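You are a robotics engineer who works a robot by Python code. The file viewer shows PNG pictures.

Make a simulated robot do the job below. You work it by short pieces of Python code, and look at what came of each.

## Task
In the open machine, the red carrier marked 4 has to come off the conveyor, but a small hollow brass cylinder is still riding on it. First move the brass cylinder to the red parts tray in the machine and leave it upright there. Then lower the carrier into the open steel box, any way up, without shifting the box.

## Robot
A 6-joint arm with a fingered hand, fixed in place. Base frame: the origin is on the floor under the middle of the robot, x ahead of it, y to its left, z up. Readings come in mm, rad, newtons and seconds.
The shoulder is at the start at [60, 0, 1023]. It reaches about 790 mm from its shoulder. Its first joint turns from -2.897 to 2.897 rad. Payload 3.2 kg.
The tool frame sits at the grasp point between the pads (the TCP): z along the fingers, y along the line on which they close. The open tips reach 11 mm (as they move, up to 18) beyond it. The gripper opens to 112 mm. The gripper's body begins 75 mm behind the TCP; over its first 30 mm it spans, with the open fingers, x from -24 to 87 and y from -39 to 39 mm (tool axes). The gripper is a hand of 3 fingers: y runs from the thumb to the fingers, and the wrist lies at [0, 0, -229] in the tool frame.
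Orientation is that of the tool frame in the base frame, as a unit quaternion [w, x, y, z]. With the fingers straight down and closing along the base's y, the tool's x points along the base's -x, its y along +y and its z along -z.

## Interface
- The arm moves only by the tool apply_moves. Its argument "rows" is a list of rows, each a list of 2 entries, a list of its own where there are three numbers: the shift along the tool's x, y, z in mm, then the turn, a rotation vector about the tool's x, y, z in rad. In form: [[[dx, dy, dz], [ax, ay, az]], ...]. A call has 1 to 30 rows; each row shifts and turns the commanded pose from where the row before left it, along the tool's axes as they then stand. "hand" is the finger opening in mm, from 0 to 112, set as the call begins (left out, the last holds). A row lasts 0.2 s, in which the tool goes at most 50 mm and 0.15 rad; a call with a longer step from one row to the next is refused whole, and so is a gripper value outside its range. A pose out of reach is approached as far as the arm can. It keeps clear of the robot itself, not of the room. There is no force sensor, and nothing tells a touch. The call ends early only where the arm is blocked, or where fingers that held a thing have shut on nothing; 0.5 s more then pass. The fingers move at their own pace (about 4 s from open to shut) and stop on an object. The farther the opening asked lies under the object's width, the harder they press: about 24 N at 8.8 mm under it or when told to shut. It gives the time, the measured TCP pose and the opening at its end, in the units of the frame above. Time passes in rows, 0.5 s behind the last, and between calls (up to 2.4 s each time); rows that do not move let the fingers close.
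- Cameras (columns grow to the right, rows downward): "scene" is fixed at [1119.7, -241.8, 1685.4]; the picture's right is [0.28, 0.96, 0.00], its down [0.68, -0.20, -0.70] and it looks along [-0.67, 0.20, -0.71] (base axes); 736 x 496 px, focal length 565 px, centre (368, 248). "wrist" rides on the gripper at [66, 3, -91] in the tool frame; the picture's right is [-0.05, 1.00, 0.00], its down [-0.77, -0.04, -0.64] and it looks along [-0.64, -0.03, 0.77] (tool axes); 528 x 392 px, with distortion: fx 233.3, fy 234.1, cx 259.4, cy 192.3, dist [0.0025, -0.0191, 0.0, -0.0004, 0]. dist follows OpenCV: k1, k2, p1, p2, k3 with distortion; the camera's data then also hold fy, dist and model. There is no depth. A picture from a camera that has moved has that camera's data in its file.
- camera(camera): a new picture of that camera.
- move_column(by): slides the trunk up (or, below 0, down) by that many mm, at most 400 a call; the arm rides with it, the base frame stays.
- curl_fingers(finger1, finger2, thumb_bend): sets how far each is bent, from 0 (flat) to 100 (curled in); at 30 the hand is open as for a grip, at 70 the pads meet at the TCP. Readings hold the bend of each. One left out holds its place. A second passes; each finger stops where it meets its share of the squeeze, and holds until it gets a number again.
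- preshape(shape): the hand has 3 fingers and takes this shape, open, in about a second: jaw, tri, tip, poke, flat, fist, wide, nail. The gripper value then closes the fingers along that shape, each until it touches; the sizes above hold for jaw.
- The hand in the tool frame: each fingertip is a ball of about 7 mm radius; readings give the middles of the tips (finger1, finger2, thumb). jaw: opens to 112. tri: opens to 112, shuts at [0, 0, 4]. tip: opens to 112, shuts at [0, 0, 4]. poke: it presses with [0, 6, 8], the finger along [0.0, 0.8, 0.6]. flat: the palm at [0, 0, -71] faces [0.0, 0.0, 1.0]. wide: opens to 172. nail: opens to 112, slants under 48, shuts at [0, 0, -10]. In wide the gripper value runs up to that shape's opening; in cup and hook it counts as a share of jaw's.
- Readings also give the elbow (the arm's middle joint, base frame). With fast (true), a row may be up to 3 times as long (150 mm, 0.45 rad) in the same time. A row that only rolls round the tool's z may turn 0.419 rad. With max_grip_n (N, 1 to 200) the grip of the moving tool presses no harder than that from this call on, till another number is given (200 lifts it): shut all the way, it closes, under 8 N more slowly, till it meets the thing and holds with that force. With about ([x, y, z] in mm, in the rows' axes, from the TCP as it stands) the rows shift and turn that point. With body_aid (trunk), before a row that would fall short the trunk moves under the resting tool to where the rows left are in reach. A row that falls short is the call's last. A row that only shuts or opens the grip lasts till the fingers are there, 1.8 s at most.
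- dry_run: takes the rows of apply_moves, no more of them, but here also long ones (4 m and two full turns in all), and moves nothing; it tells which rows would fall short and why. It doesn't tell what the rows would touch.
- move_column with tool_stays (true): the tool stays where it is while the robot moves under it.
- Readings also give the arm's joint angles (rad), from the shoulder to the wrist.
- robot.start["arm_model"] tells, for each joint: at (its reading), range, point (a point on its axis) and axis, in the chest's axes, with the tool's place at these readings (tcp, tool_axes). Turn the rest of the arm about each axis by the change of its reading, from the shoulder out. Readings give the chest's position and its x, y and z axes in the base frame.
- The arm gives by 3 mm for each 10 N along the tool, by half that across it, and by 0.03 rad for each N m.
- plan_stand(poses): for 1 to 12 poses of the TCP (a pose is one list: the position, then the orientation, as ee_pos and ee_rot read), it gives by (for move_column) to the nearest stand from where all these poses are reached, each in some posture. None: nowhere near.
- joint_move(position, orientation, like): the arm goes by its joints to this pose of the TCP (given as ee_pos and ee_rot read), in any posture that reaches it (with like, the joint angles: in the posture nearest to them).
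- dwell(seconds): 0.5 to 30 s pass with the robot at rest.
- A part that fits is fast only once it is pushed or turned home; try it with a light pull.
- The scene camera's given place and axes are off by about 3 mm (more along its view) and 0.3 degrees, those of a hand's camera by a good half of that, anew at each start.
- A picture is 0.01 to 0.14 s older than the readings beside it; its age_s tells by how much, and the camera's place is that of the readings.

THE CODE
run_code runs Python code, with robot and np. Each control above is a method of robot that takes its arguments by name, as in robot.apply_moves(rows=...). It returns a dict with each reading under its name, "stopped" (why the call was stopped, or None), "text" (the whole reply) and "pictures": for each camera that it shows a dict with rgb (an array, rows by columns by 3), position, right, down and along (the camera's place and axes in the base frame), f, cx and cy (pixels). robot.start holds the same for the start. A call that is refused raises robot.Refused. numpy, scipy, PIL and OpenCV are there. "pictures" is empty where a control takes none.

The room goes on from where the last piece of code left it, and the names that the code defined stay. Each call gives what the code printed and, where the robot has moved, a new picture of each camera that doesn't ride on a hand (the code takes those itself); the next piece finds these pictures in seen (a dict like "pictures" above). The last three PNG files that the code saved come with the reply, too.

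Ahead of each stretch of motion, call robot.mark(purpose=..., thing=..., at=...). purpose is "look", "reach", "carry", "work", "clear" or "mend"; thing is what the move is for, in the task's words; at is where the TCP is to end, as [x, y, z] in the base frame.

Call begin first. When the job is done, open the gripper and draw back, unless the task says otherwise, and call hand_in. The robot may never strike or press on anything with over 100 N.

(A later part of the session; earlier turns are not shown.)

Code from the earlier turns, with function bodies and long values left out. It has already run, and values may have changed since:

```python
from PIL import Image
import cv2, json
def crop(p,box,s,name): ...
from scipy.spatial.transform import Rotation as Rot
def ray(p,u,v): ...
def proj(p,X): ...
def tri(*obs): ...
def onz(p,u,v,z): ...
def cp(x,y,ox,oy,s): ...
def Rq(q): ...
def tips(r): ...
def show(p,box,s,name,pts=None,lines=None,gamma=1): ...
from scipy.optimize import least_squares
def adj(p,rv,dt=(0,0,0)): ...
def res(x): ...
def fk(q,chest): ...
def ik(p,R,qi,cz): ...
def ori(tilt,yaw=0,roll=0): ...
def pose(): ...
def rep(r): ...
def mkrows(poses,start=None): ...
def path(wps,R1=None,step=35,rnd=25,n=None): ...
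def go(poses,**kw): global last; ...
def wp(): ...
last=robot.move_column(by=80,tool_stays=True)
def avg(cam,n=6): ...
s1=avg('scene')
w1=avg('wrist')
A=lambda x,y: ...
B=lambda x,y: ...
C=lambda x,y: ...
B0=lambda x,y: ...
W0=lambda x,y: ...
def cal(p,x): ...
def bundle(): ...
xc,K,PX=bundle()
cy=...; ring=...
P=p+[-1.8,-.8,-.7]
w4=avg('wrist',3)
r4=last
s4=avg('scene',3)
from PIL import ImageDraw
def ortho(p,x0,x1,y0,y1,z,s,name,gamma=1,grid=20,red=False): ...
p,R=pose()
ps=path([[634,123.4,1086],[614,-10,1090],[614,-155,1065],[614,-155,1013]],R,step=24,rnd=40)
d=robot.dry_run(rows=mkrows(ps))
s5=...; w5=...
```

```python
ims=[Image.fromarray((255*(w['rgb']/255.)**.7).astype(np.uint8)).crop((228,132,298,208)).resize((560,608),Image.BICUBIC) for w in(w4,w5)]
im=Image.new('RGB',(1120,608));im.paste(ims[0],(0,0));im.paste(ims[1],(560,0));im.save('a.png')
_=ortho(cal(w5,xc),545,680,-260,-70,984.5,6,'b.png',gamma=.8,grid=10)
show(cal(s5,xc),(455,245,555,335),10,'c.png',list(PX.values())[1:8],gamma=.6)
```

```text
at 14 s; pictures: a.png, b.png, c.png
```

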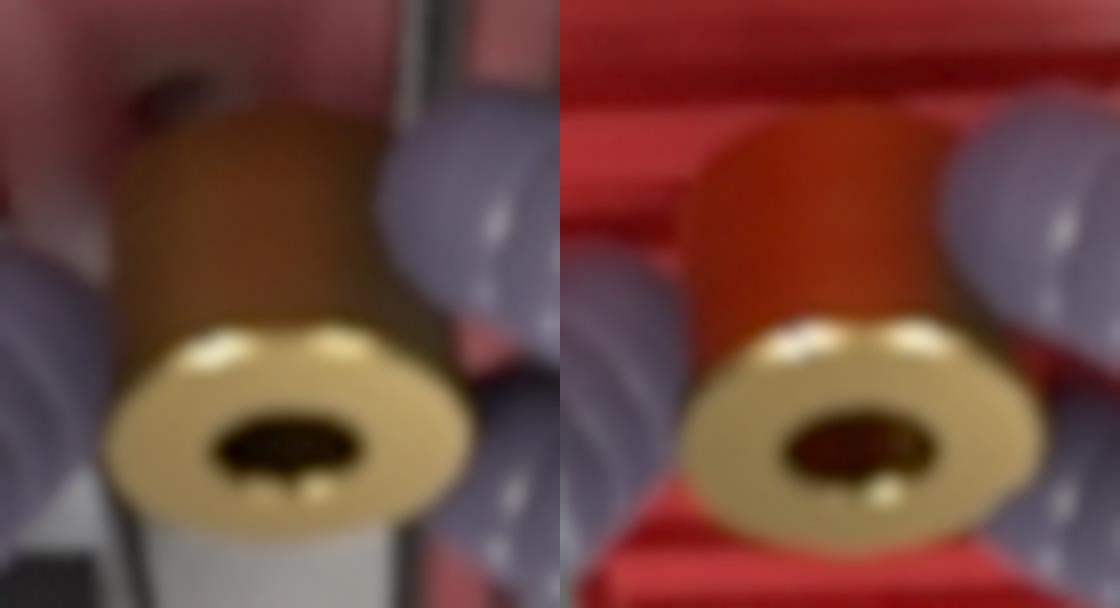

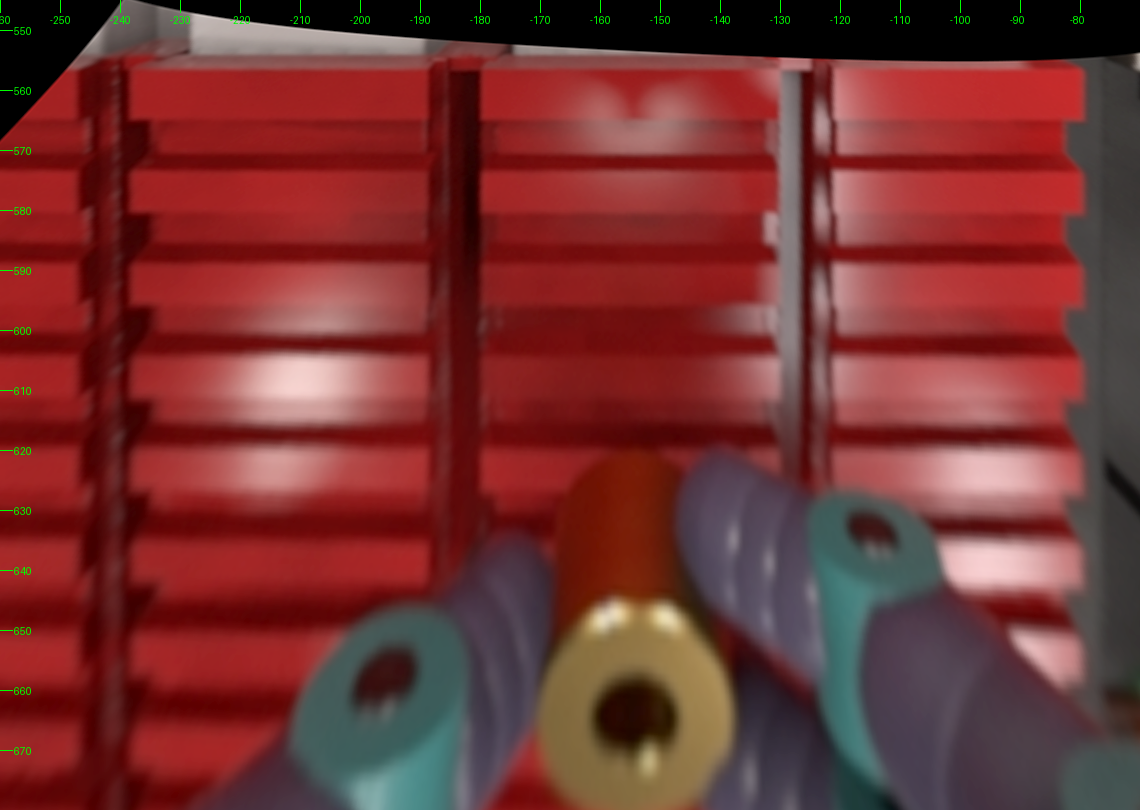

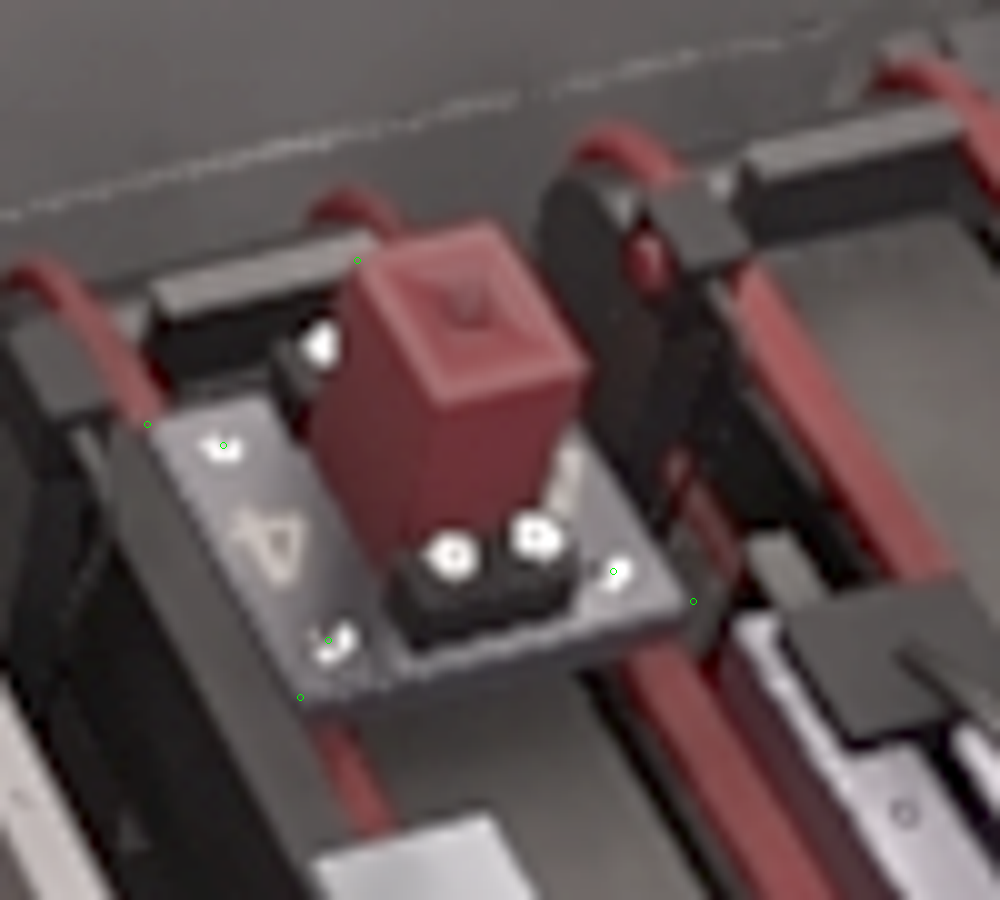

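```python
p,R=pose()
R2=Rot.from_euler('y',3,degrees=True)*R
robot.mark(purpose='carry',thing='brass cylinder',at=[614,-156,998])
go(path([[614.0,-155.7,997.9]],R2,n=5))
w6=avg('wrist',4);r6=last;s6=avg('scene',4);print(tips(last))
show(cal(w6,xc),(180,90,350,230),6,'a.png',tips(last),[ring([615.3,-154,1003],11),ring([615.3,-154,985],11)],gamma=.7)
show(cal(s6,xc),(290,290,360,360),11,'b.png',tips(last),[ring([615.3,-154,1003],11),ring([615.3,-154,985],11)],gamma=.7)
```

```text
{'stopped': None, 'time': 15.0, 'ee_pos': [614.6, -154.5, 999.2], 'ee_rot': [0.131, 0.0, 0.991, 0.002], 'gripper_width': 15.4, 'bend': [65.0, 65.0, 65.0], 'fingertips': [[9.6, 14.3, 4.2], [-9.9, 13.6, 3.6], [-0.1, -13.6, 3.2]], 'joint angles': [0.305, 0.929, 0.0, 0.89, -2.697, -1.262, 1.583], 'chest position': [0.9, -0.5, 1100.7]}
err [0.6 1.2 1.3] [-0.013  0.242  0.12 ]
[[ 606.414 -140.178  992.707]
 [ 625.088 -140.891  998.35 ]
 [ 615.535 -168.087  996.082]]
at 15 s; pictures: scene, a.png, b.png
```

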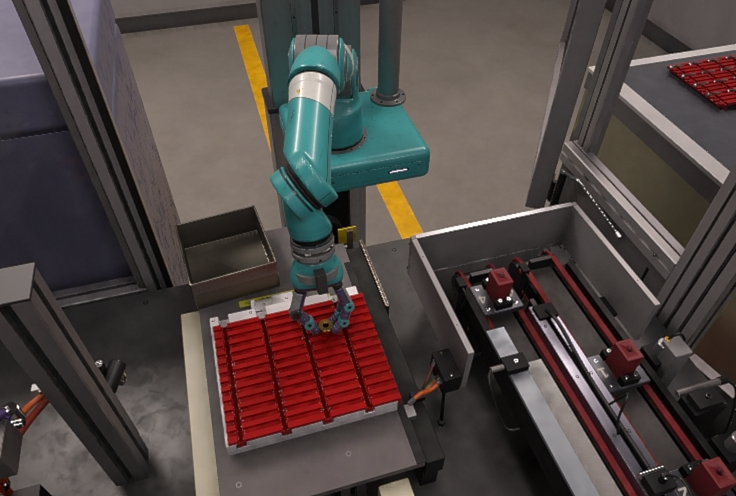

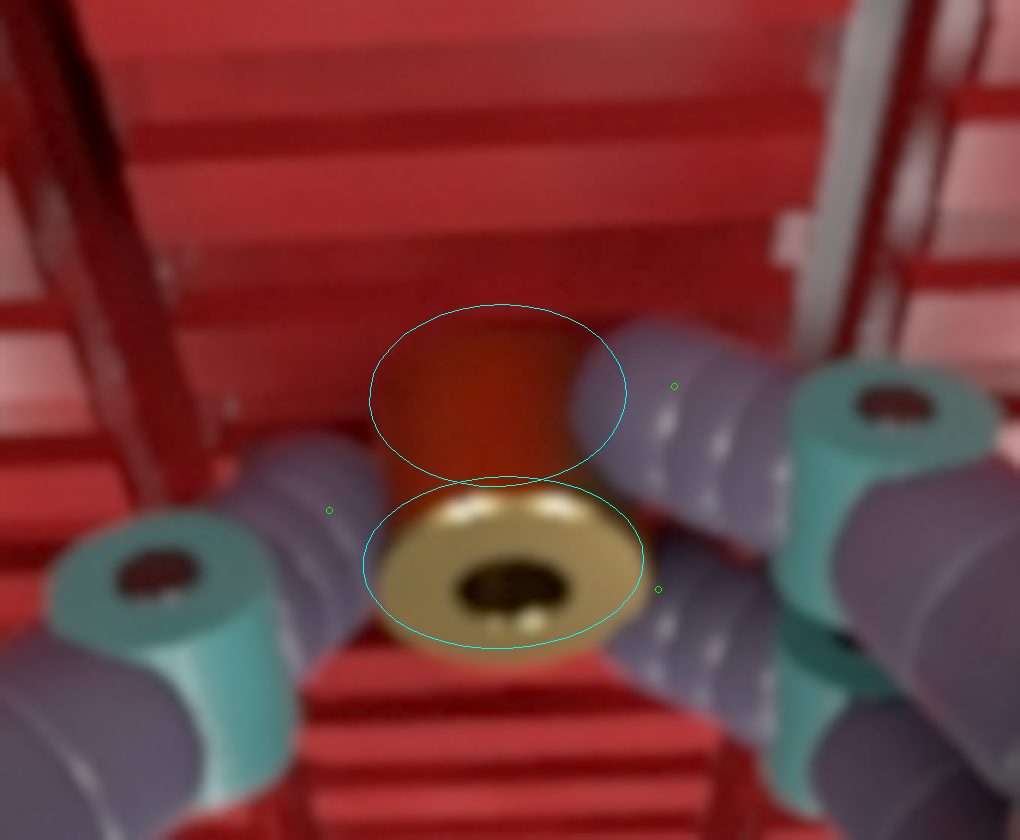

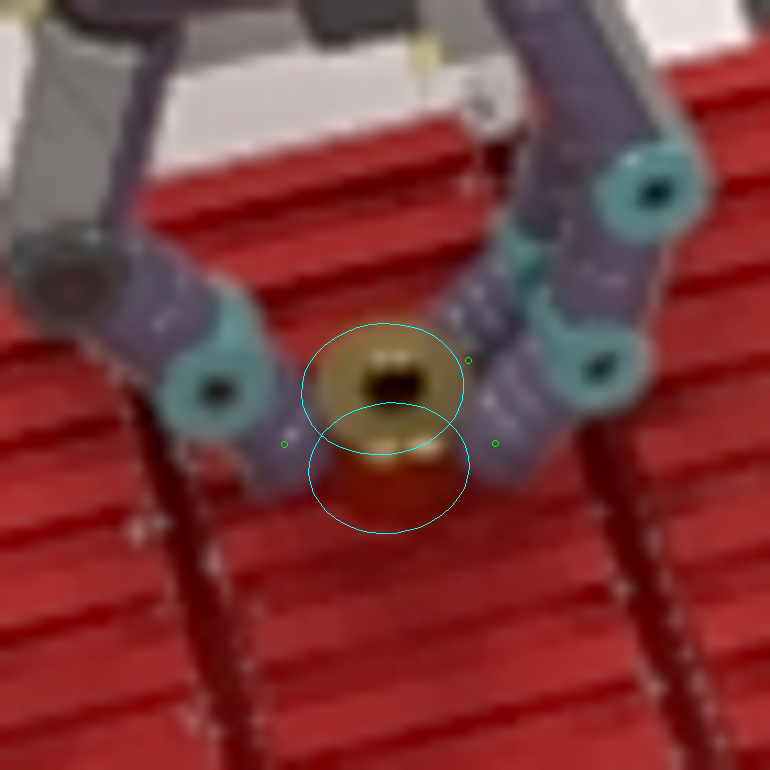

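```python
p,R=pose();P=p+[-.4,0,-1.4]
robot.mark(purpose='carry',thing='brass cylinder',at=P.tolist())
go([(P,R)])
robot.mark(purpose='clear',thing='brass cylinder',at=P.tolist())
p,R=pose()
go([(p,R)],hand=36)
w7=avg('wrist',3);s7=avg('scene',3)
show(cal(w7,xc),(180,90,350,230),6,'a.png',tips(last),[ring([615.3,-154,1003],11),ring([615.3,-154,985],11)],gamma=.7)
show(cal(s7,xc),(290,290,360,360),11,'b.png',tips(last),gamma=.7)
print('sensors',tri((K['w1'],*A(190,305)),(K['s'],*B(115,812))),tri((K['w1'],*A(882,280)),(K['s'],*B(555,718))))
Cc=lambda x,y:cp(x,y,455,245,10)
print([onz(K['s'],*Cc(*u),1044.5) for u in((357,260),(490,220),(587,365),(443,405))])
```

```text
{'stopped': None, 'time': 15.5, 'ee_pos': [613.2, -154.0, 996.9], 'ee_rot': [0.133, 0.001, 0.991, 0.002], 'gripper_width': 15.5, 'bend': [65.0, 65.0, 65.0], 'fingertips': [[9.6, 14.3, 4.2], [-9.9, 13.6, 3.6], [-0.1, -13.6, 3.2]], 'joint angles': [0.305, 0.923, 0.0, 0.906, -2.7, -1.248, 1.578], 'chest position': [0.5, -0.3, 1100.8]}
err [-1.   0.5 -0.9] [ 0.015 -0.227 -0.114]
{'stopped': None, 'time': 17.0, 'ee_pos': [613.9, -153.9, 997.5], 'ee_rot': [0.131, 0.001, 0.991, 0.002], 'gripper_width': 36.1, 'bend': [56.0, 57.0, 57.0], 'fingertips': [[9.0, 26.1, 4.9], [-9.1, 24.2, 3.8], [-0.8, -25.2, 3.4]], 'joint angles': [0.305, 0.925, 0.0, 0.906, -2.7, -1.248, 1.578], 'chest position': [0.7, -0.4, 1100.7]}
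err [0.7 0.1 0.6] [0.    0.227 0.   ]
sensors (array([ 613.091,   62.992, 1031.293]), array([0.354, 0.354])) (array([ 614.259,  170.567, 1030.323]), array([0.565, 0.565]))
[array([ 617.203,  108.238, 1044.5  ]), array([ 615.338,  131.522, 1044.5  ]), array([ 646.4  ,  132.342, 1044.5  ]), array([ 647.551,  108.02 , 1044.5  ])]
at 17 s; pictures: scene, a.png, b.png
```

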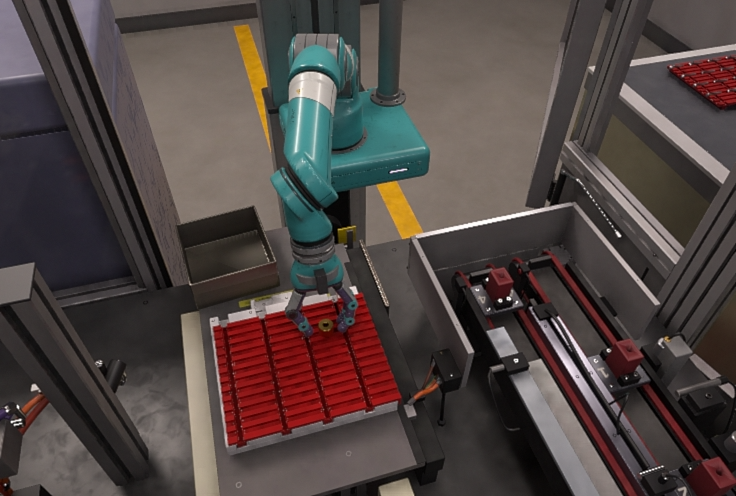

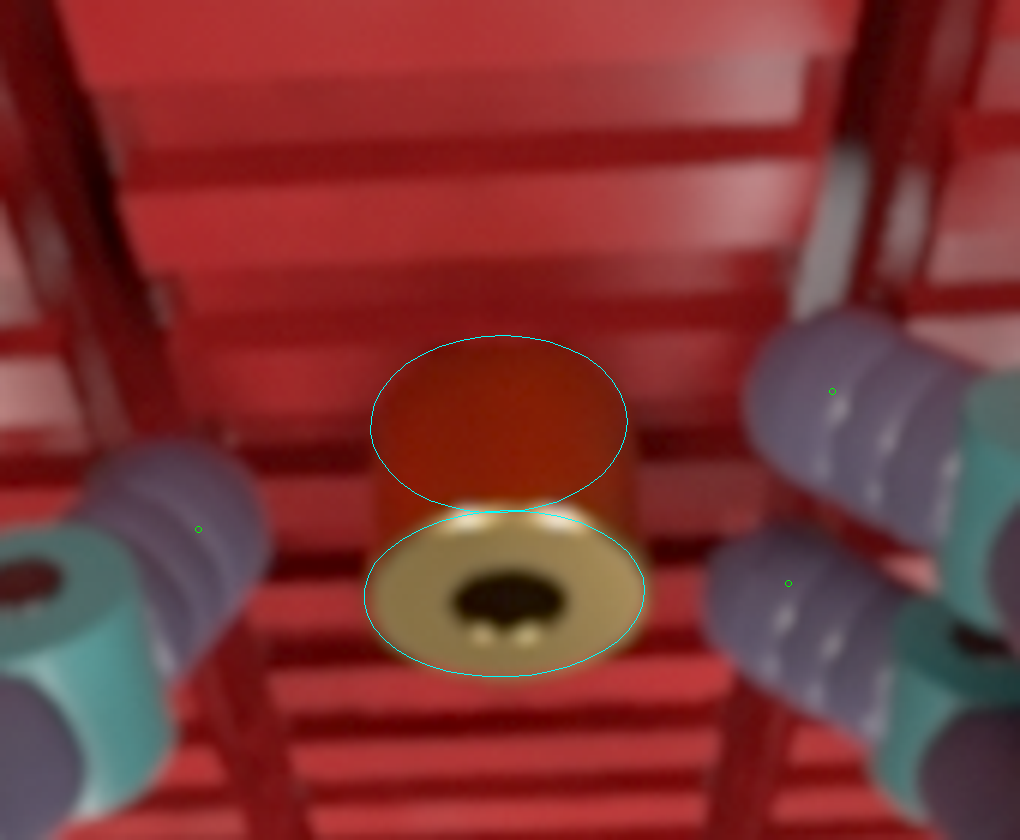

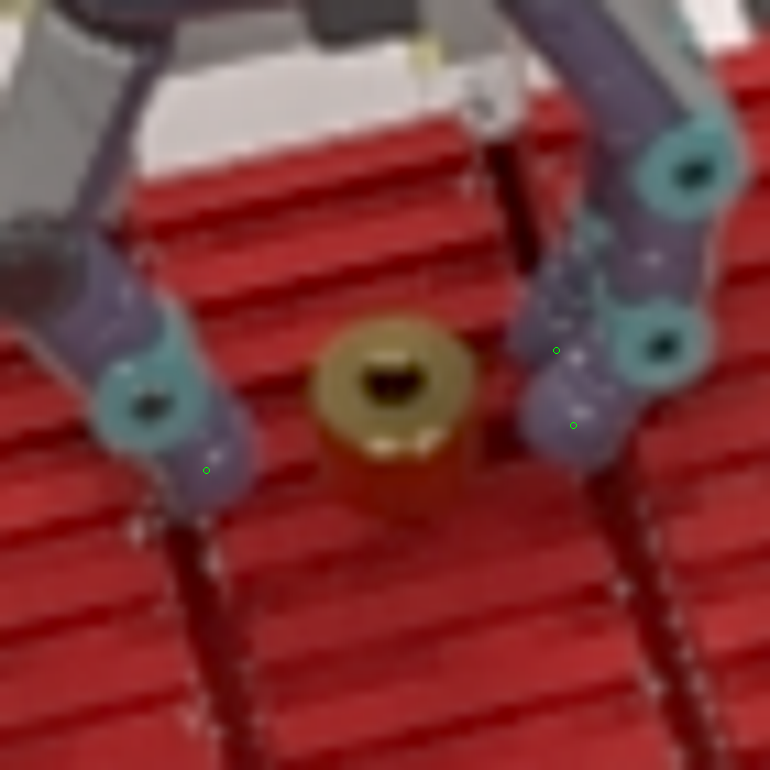

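```python
p,R=pose();RK=ori(15)
G=[631,120.2,1033]
ps=path([[p[0]-2,p[1],1078],[622,120.2,1088],G],RK,step=30,rnd=32)
print(len(ps),np.array([x[0] for x in ps]))
d=robot.dry_run(rows=mkrows(ps));print(d['text'])
if 'every row' in d['text']:
    robot.mark(purpose='reach',thing='red carrier marked 4',at=G)
    go(ps,hand=40)
    w8=avg('wrist',3);s8=avg('scene',3);print(tips(last))
    def rect(x0,x1,y0,y1,z): return np.array([[x0,y0,z],[x1,y0,z],[x1,y1,z],[x0,y1,z],[x0,y0,z]],float)
    L=[rect(617,647,108,132.5,1044.5),rect(602.4,660.7,87,153.3,997)]
    show(cal(w8,xc),(120,30,400,240),4,'a.png',tips(last),L,gamma=.7)
    show(cal(s8,xc),(455,225,555,335),9,'b.png',tips(last),gamma=.7)
```

```text
18 [[ 613.821 -153.9   1000.681]
 [ 613.584 -153.9   1010.224]
 [ 613.189 -153.9   1026.13 ]
 [ 612.64  -153.787 1048.395]
 [ 612.458 -142.181 1073.351]
 [ 613.345 -114.679 1079.431]
 [ 614.399  -86.079 1080.474]
 [ 615.453  -57.479 1081.518]
 [ 616.507  -28.878 1082.561]
 [ 617.561   -0.278 1083.605]
 [ 618.614   28.322 1084.648]
 [ 619.668   56.922 1085.691]
 [ 620.722   85.522 1086.735]
 [ 622.786  112.731 1081.245]
 [ 626.374  120.163 1061.262]
 [ 628.945  120.2   1045.561]
 [ 630.486  120.2   1036.14 ]
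 [ 631.     120.2   1033.   ]]
every row is in reach
fingertips at the last pose, as now bent (base frame): [[623.0, 145.0, 1025.0], [642.0, 143.0, 1031.0], [633.0, 94.0, 1030.0]]
{'stopped': None, 'time': 20.9, 'ee_pos': [631.5, 118.9, 1032.7], 'ee_rot': [0.132, 0.002, 0.991, 0.001], 'gripper_width': 39.1, 'bend': [56.0, 56.0, 56.0], 'fingertips': [[9.0, 26.1, 4.9], [-9.8, 26.0, 3.9], [0.2, -26.8, 2.4]], 'joint angles': [-0.229, 0.965, 0.0, 0.688, -2.782, -1.461, 2.236], 'chest position': [0.8, -0.3, 1100.7]}
err [ 0.5 -1.3 -0.3] [ 0.144 -0.174 -0.212]
[[ 624.193  145.045 1025.681]
 [ 642.075  144.864 1031.566]
 [ 631.836   92.105 1030.264]]
at 21 s; pictures: scene, a.png, b.png
```

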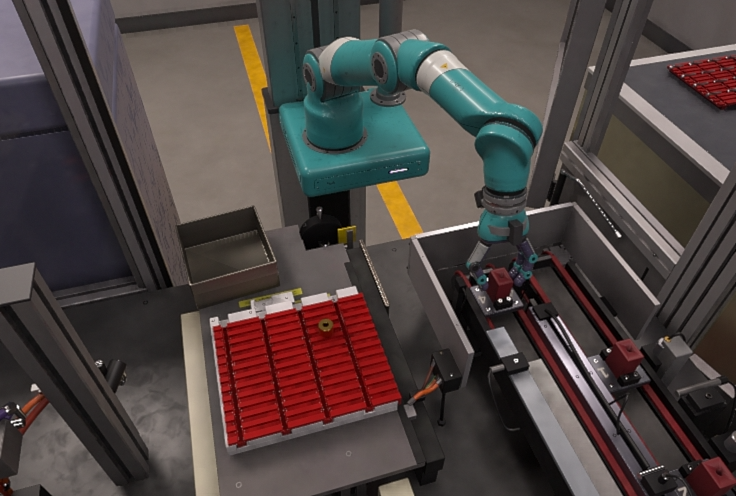

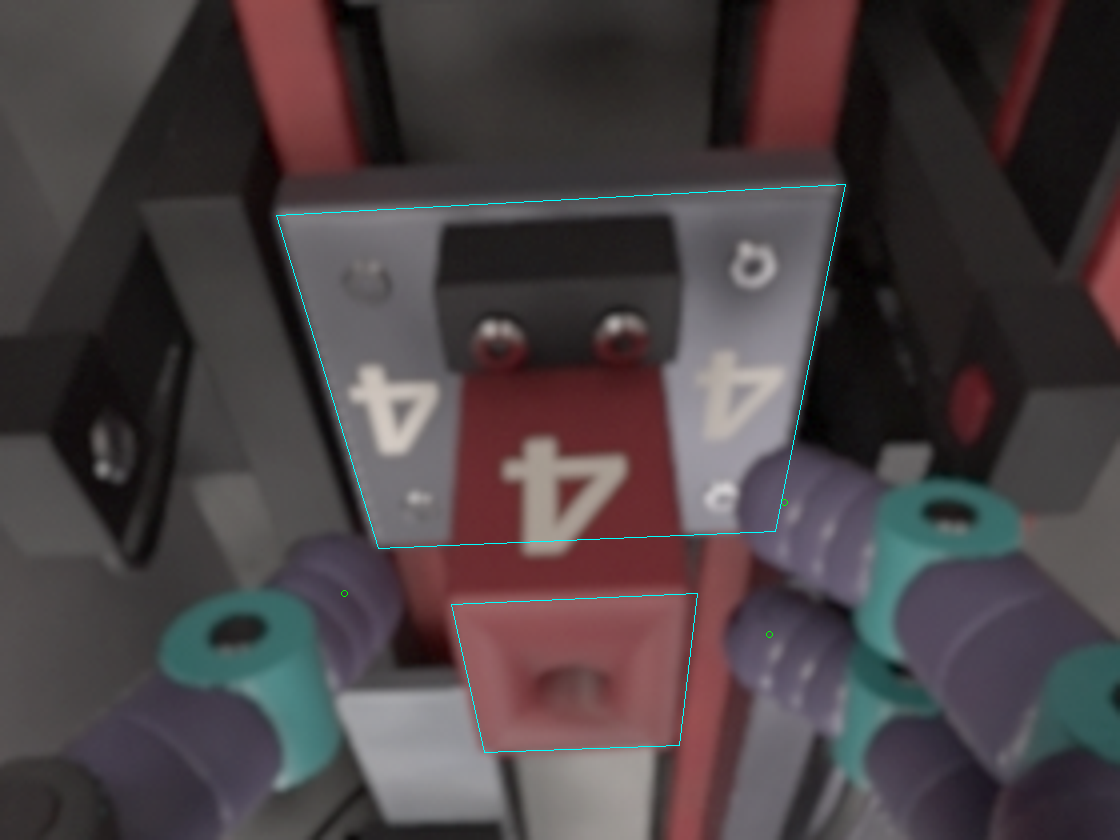

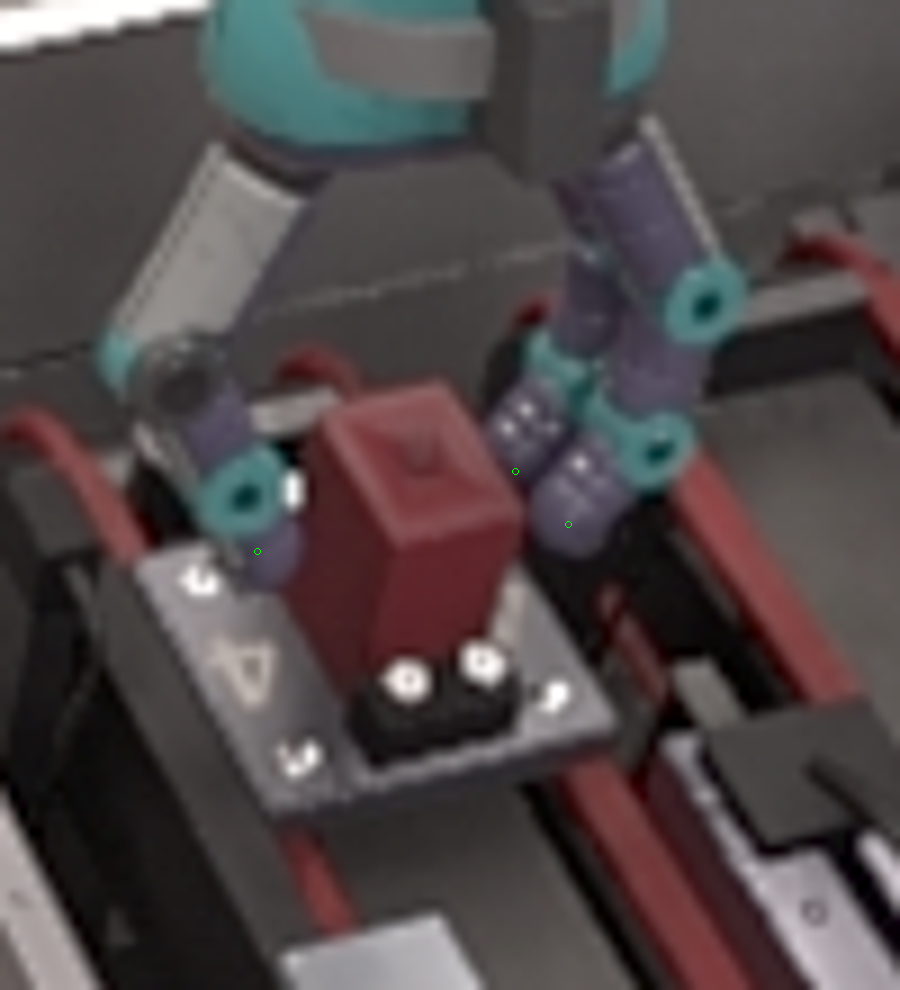

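```python
p,R=pose()
robot.mark(purpose='reach',thing='red carrier marked 4',at=p.tolist())
go([(p,R)],hand=0,max_grip_n=22)
w9=avg('wrist',3);s9=avg('scene',3);r9=last;print(tips(last))
show(cal(w9,xc),(120,30,400,240),4,'a.png',tips(last),L,gamma=.7)
def zfit(cam,xy,uv):
    s=least_squares(lambda z:proj(cam,[xy[0],xy[1],z[0]])-uv,[960.]);return s.x,s.fun
print(zfit(K['s'],PX['boxNL'],B0(132,450)),zfit(K['s'],PX['boxNR'],B0(418,369)),zfit(K['s'],PX['boxFL'],B0(88,243)),zfit(K['s'],PX['boxFR'],B0(338,176)))
print(zfit(K['w0'],PX['boxNL'],W0(265,503)),zfit(K['w0'],PX['boxNR'],W0(588,468)))
BX=np.array([PX[k] for k in('boxFL','boxFR','boxNR','boxNL','boxFL')]);print(BX[:4].mean(0))
show(cal(s9,xc),(165,195,295,320),8,'b.png',None,[BX,BX-[0,0,56]],gamma=.7)
```

```text
{'stopped': None, 'time': 22.3, 'ee_pos': [631.6, 118.9, 1032.7], 'ee_rot': [0.132, 0.002, 0.991, 0.001], 'gripper_width': 21.3, 'bend': [63.0, 63.0, 63.0], 'fingertips': [[9.6, 17.0, 3.6], [-10.3, 17.0, 4.3], [-0.1, -16.3, 3.6]], 'joint angles': [-0.227, 0.965, 0.0, 0.689, -2.782, -1.459, 2.234], 'chest position': [0.8, -0.3, 1100.7]}
err [0.1 0.  0. ] [0. 0. 0.]
[[ 623.34   135.946 1026.755]
 [ 642.729  135.863 1031.289]
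 [ 632.578  102.605 1029.211]]
(array([953.442]), array([ 0.652, -0.218])) (array([953.435]), array([-0.23 ,  0.038])) (array([953.173]), array([-0.749,  0.243])) (array([953.903]), array([ 1.672, -0.308]))
(array([956.342]), array([-0.43 , -0.128])) (array([956.76]), array([ 3.222, -0.197]))
[ 409.061 -276.896 1012.43 ]
at 22 s; pictures: scene, a.png, b.png
```

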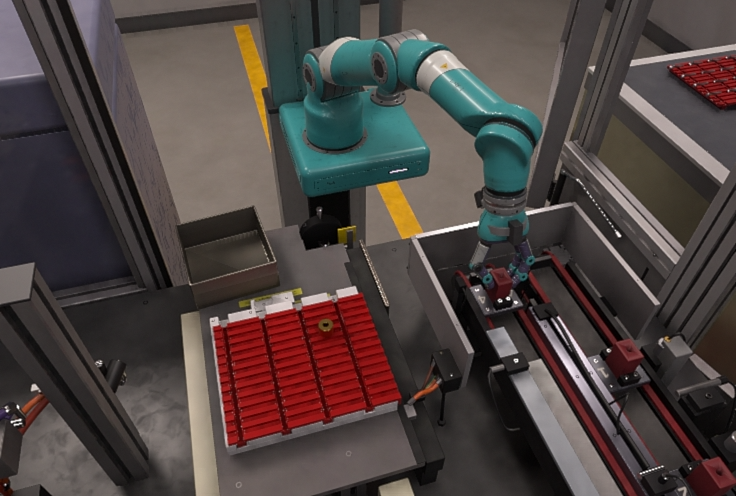

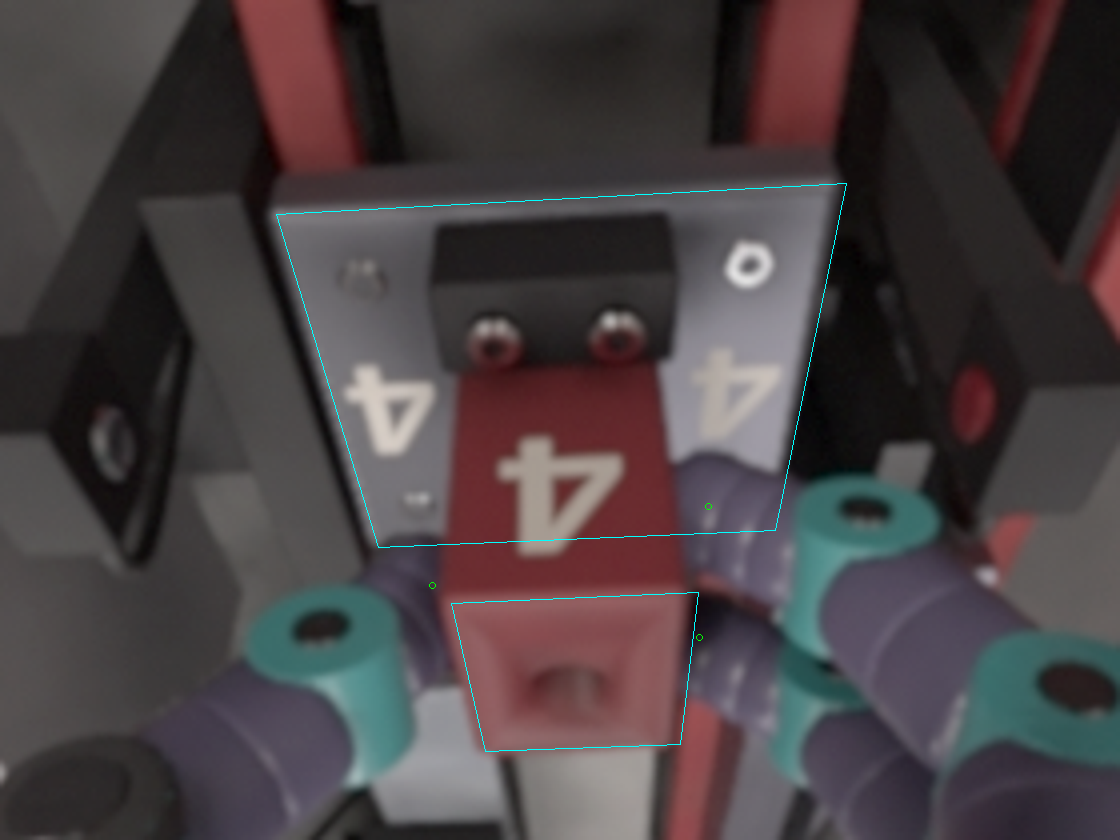

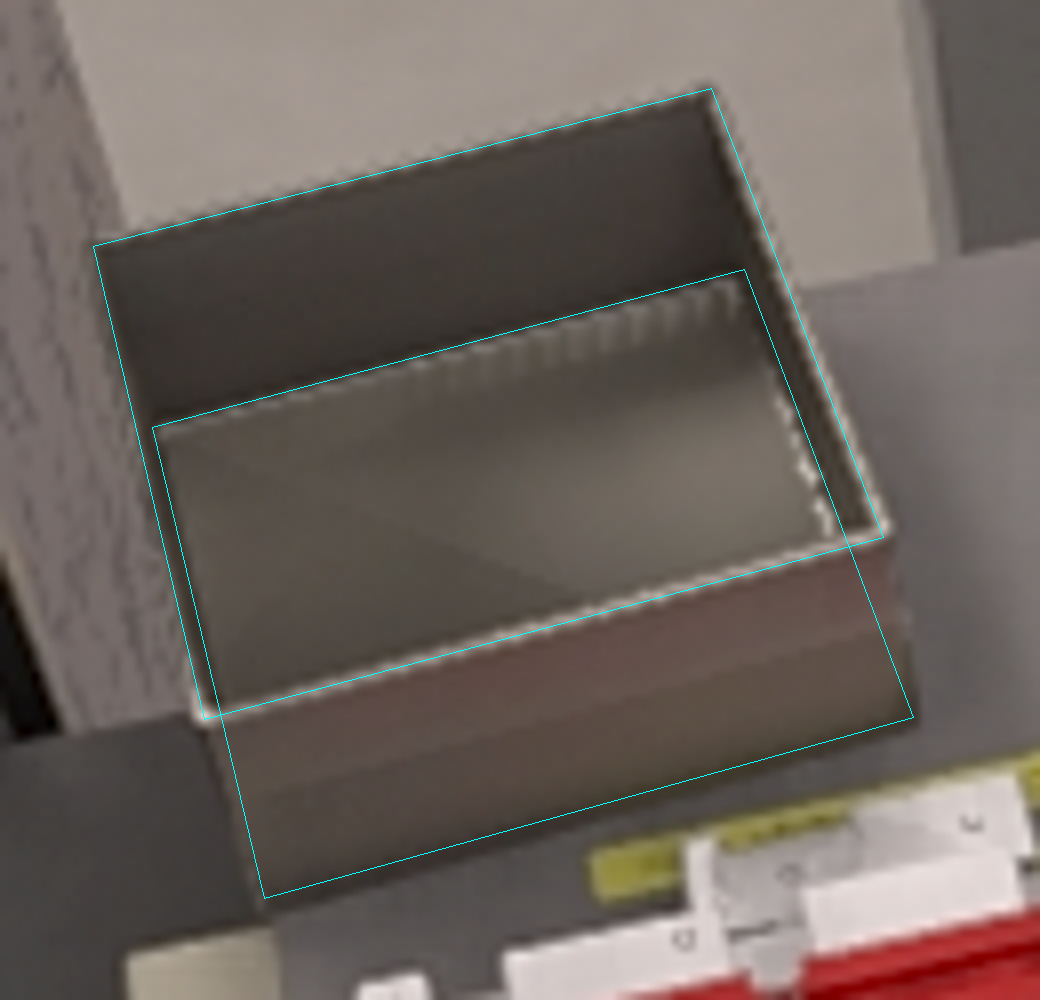

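```python
p,R=pose()
ps=path([[630,119,1064],[612,119,1108]],R,step=18,rnd=15)
d=robot.dry_run(rows=mkrows(ps));print(d['text'])
print('post',tri((K['w0'],176,77),(K['s'],166,288)),tri((K['w0'],170,88),(K['s'],158,289)))
if 'every row' in d['text']:
    robot.mark(purpose='carry',thing='red carrier marked 4',at=[412,-272,998])
    go(ps)
    w10=avg('wrist',3);s10=avg('scene',3);r10=last
    def moved(Ls):
        p,R=pose();D=R*Rq(r9['ee_rot']).inv()
        return [D.apply(l-np.array(r9['ee_pos']))+p for l in Ls]
    L=[rect(616.5,646.5,107.3,131.5,1044.5),rect(602.4,660.7,86.4,152.7,997),rect(602.4,660.7,86.4,152.7,990)]
    show(cal(w10,xc),(120,30,400,240),4,'a.png',tips(last),moved(L),gamma=.7)
    show(cal(s10,xc),(465,185,575,335),7,'b.png',None,moved(L)[2:],gamma=.7)
```

```text
every row is in reach
fingertips at the last pose, as now bent (base frame): [[604.0, 137.0, 1102.0], [623.0, 137.0, 1107.0], [613.0, 103.0, 1105.0]]
post (array([ 309.567, -396.908,  820.8  ]), array([15.899, 15.899])) (array([ 324.857, -408.322,  838.223]), array([16.054, 16.054]))
{'stopped': None, 'time': 23.9, 'ee_pos': [613.2, 120.3, 1108.7], 'ee_rot': [0.133, 0.002, 0.991, 0.001], 'gripper_width': 21.8, 'bend': [63.0, 63.0, 63.0], 'fingertips': [[9.6, 17.0, 3.6], [-10.3, 17.0, 4.3], [1.4, -15.5, 2.5]], 'joint angles': [-0.239, 0.904, 0.0, 0.515, -2.656, -1.763, 2.356], 'chest position': [0.7, -0.3, 1100.7]}
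err [1.2 1.3 0.7] [-0.    -0.114 -0.   ]
at 24 s; pictures: scene, a.png, b.png
```

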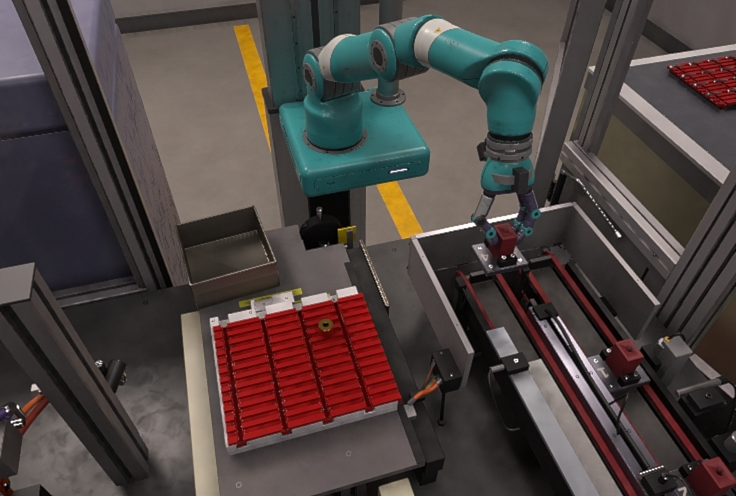

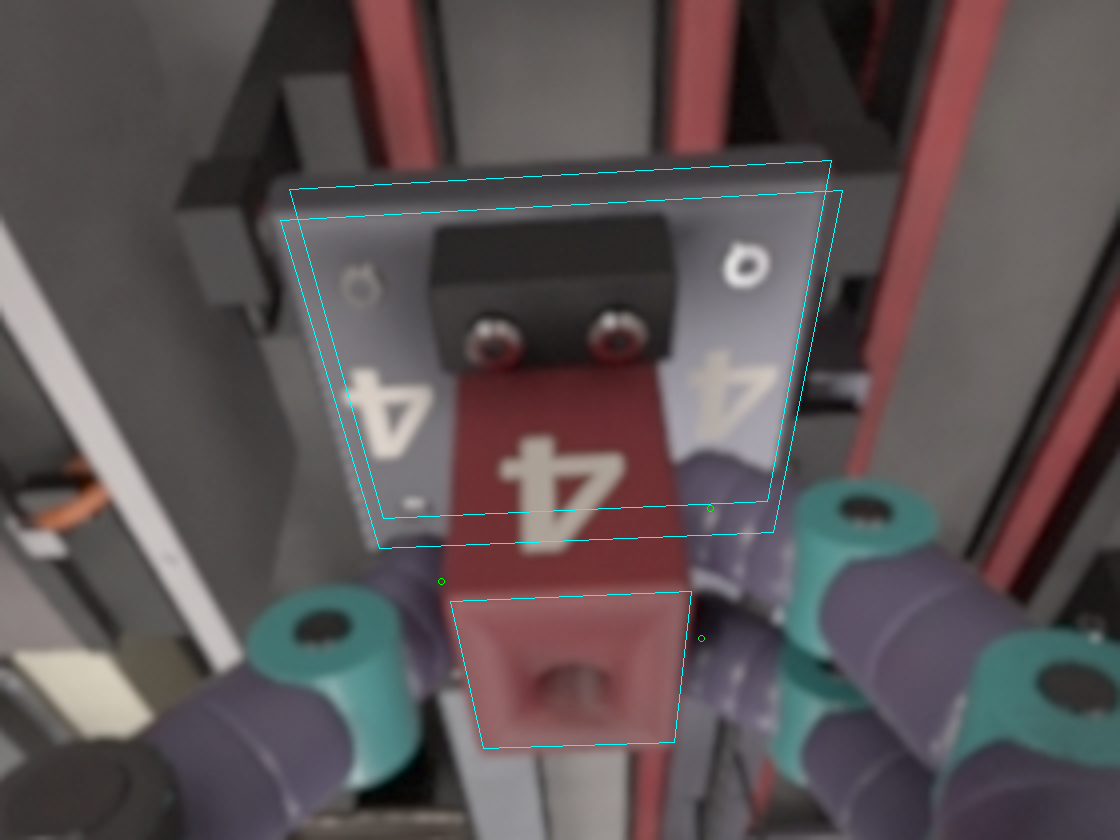

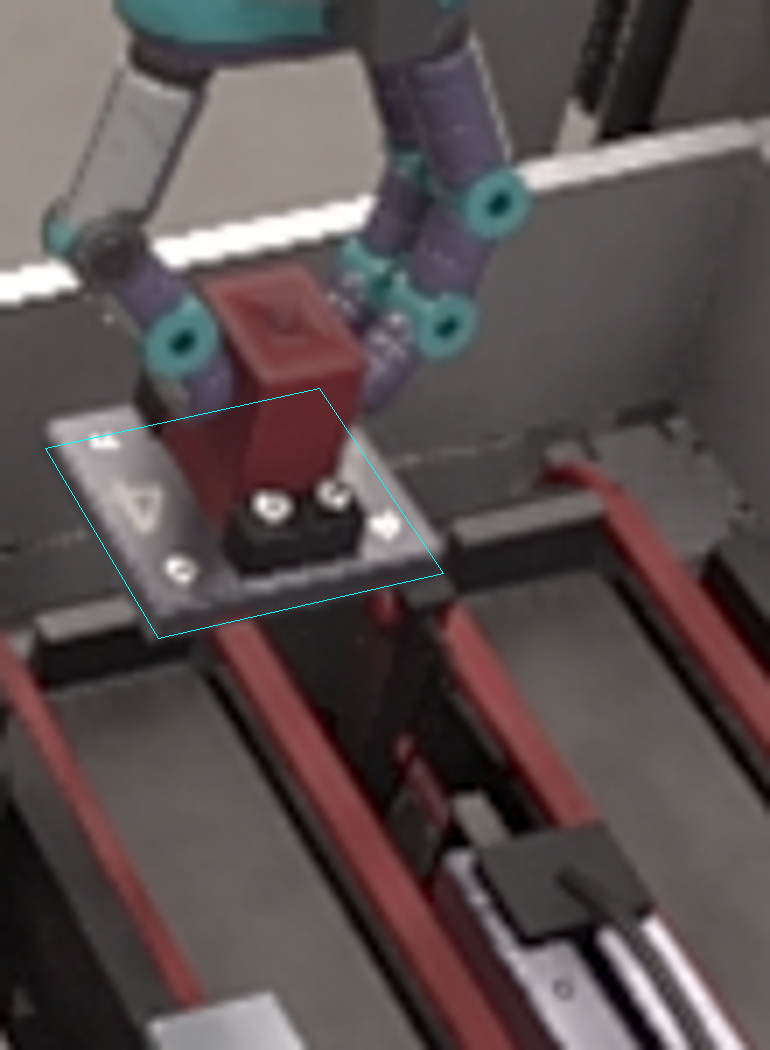

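```python
p,R=pose()
R3=Rot.from_euler('z',0,degrees=True)*R
ps=path([[413,-272,1108],[413,-272,1008]],R3,step=28,rnd=40)
d=robot.dry_run(rows=mkrows(ps));print(len(ps),d['text'])
if 'every row' in d['text']:
    robot.mark(purpose='carry',thing='red carrier marked 4',at=[413,-272,998])
    go(ps)
    w11=avg('wrist',4);s11=avg('scene',4);r11=last
    BF=BX.copy();BF[:,2]=955
    show(cal(w11,xc),(0,0,528,300),2.6,'a.png',None,moved(L)+[BX,BF],gamma=.6)
    show(cal(s11,xc),(165,165,295,320),7,'b.png',None,moved(L)[2:],gamma=.7)
```

```text
26 every row is in reach
fingertips at the last pose, as now bent (base frame): [[404.0, -256.0, 1002.0], [424.0, -256.0, 1007.0], [414.0, -289.0, 1006.0]]
{'stopped': None, 'time': 29.3, 'ee_pos': [412.0, -274.3, 1007.3], 'ee_rot': [0.132, 0.002, 0.991, 0.001], 'gripper_width': 21.8, 'bend': [63.0, 63.0, 63.0], 'fingertips': [[9.6, 17.0, 3.6], [-10.3, 17.0, 4.3], [1.4, -15.5, 2.5]], 'joint angles': [0.75, 0.478, 0.0, 1.691, -2.642, -0.927, 0.906], 'chest position': [0.7, -0.5, 1100.7]}
err [-1.  -2.3 -0.7] [0.    0.114 0.   ]
at 29 s; pictures: scene, a.png, b.png
```

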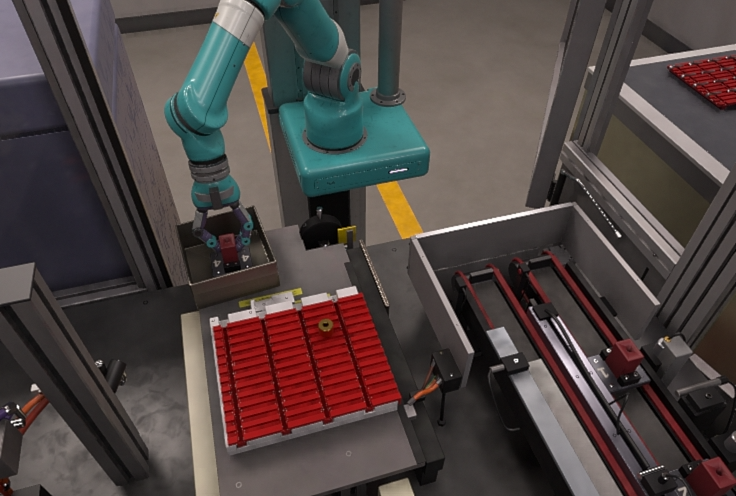

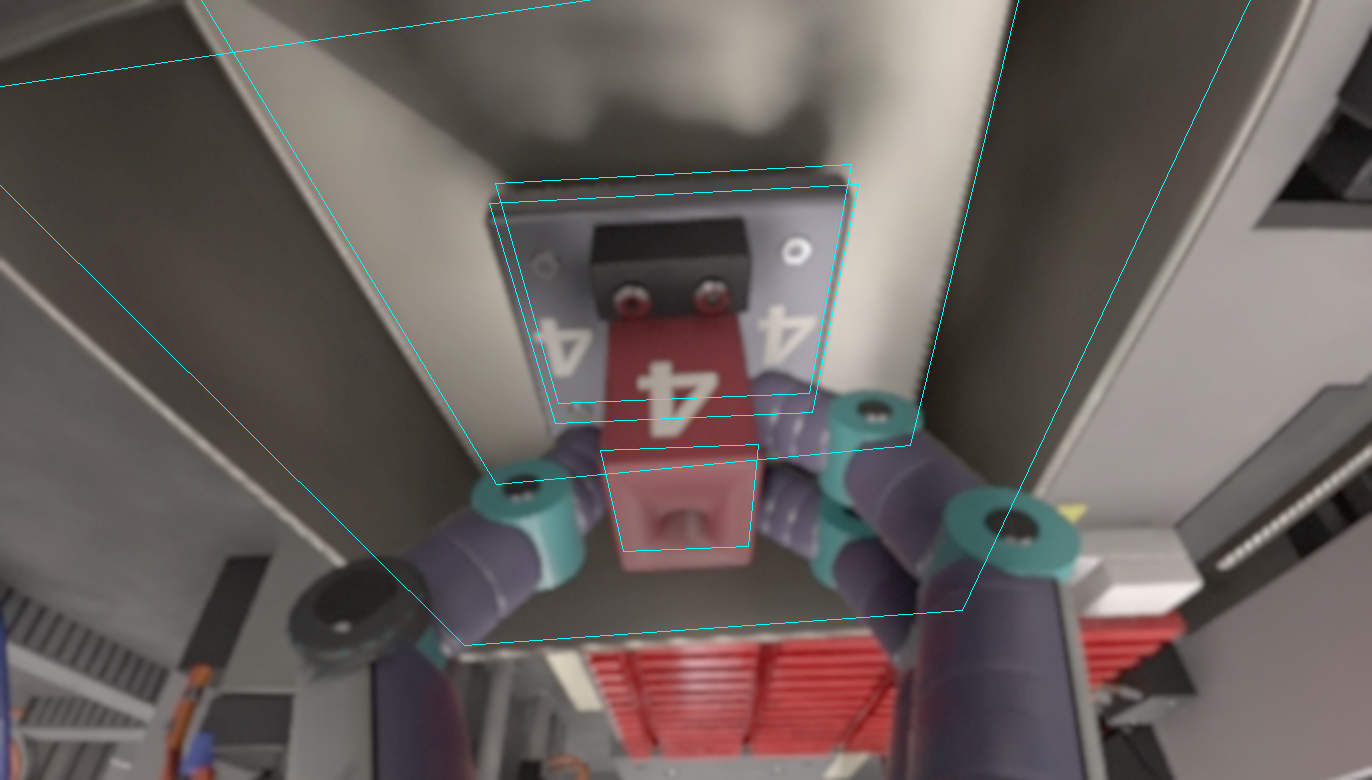

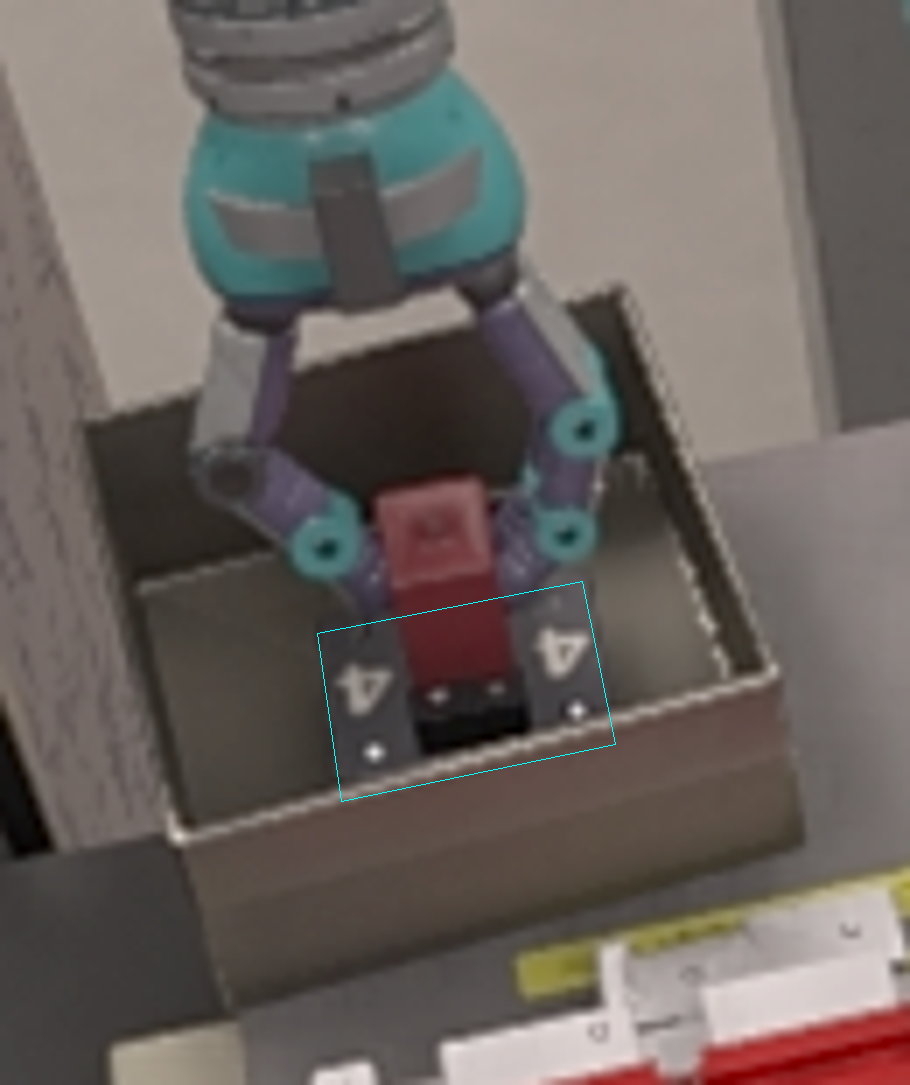

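```python
r=robot.camera(camera='wrist');print(r['text'])
for w_,r_ in((w9,r9),(w10,r10),(w11,r11),(r['pictures']['wrist'],r11)):
    Ri=Rq(r_['ee_rot']).inv();print(w_['position'],Ri.apply(w_['position']-r_['ee_pos']),Ri.apply(w_['along']))
W=cal(w11,xc);D=lambda x,y:cp(x,y,0,0,2.6)
for z in(953,955,957): print(z,onz(W,*D(188,0),z),onz(W,*D(470,455),z),onz(W,*D(1012,0),z),onz(W,*D(918,385),z))
print([onz(W,*D(*u),1012.3) for u in((0,263),(340,560),(1305,0),(1040,495),(700,645))])
```

```text
taken
[ 544.   123.1 1103.3] [ 66.083   4.053 -91.062] [-0.634 -0.03   0.773]
[ 524.2  124.1 1179.9] [ 67.093   3.65  -92.141] [-0.634 -0.03   0.773]
[ 325.5 -270.3 1080.3] [ 64.393   3.863 -93.091] [-0.634 -0.028  0.773]
[ 325.5 -270.3 1080.3] [ 64.393   3.863 -93.091] [-0.634 -0.028  0.773]
953 [ 353.907 -353.511  953.   ] [ 473.954 -343.396  953.   ] [ 361.81  -214.866  953.   ] [ 451.239 -206.521  953.   ]
955 [ 353.467 -352.223  955.   ] [ 471.616 -342.268  955.   ] [ 361.245 -215.77   955.   ] [ 449.26  -207.557  955.   ]
957 [ 353.027 -350.936  957.   ] [ 469.278 -341.14   957.   ] [ 360.68  -216.674  957.   ] [ 447.281 -208.593  957.   ]
[array([ 364.214, -356.905, 1012.3  ]), array([ 437.833, -349.432, 1012.3  ]), array([ 344.241, -213.297, 1012.3  ]), array([ 422.984, -205.587, 1012.3  ]), array([ 491.78 , -271.581, 1012.3  ])]
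at 29 s; pictures: none, as the robot has not moved
```

```python
p,R=pose();P=p+[0,0,-10.3]
robot.mark(purpose='carry',thing='red carrier marked 4',at=P.tolist())
go(path([P],R,n=4))
w12=avg('wrist',4);s12=avg('scene',4)
print(w12['position'])
ims=[Image.fromarray((255*(w['rgb']/255.)**.6).astype(np.uint8)).crop((160,20,360,230)).resize((700,735),Image.BICUBIC) for w in(w11,w12)]
im=Image.new('RGB',(1400,735));im.paste(ims[0],(0,0));im.paste(ims[1],(700,0));im.save('a.png')
```

```text
{'stopped': None, 'time': 30.3, 'ee_pos': [412.7, -273.0, 1000.4], 'ee_rot': [0.132, 0.002, 0.991, 0.001], 'gripper_width': 21.9, 'bend': [63.0, 63.0, 63.0], 'fingertips': [[9.6, 17.0, 3.6], [-10.3, 17.0, 4.3], [1.4, -15.5, 2.5]], 'joint angles': [0.752, 0.49, 0.0, 1.703, -2.642, -0.897, 0.885], 'chest position': [0.3, -0.2, 1100.9]}
err [0.7 1.3 3.4] [-0.  0.  0.]
[ 325.4 -269.8 1072. ]
at 30 s; pictures: scene, a.png
```

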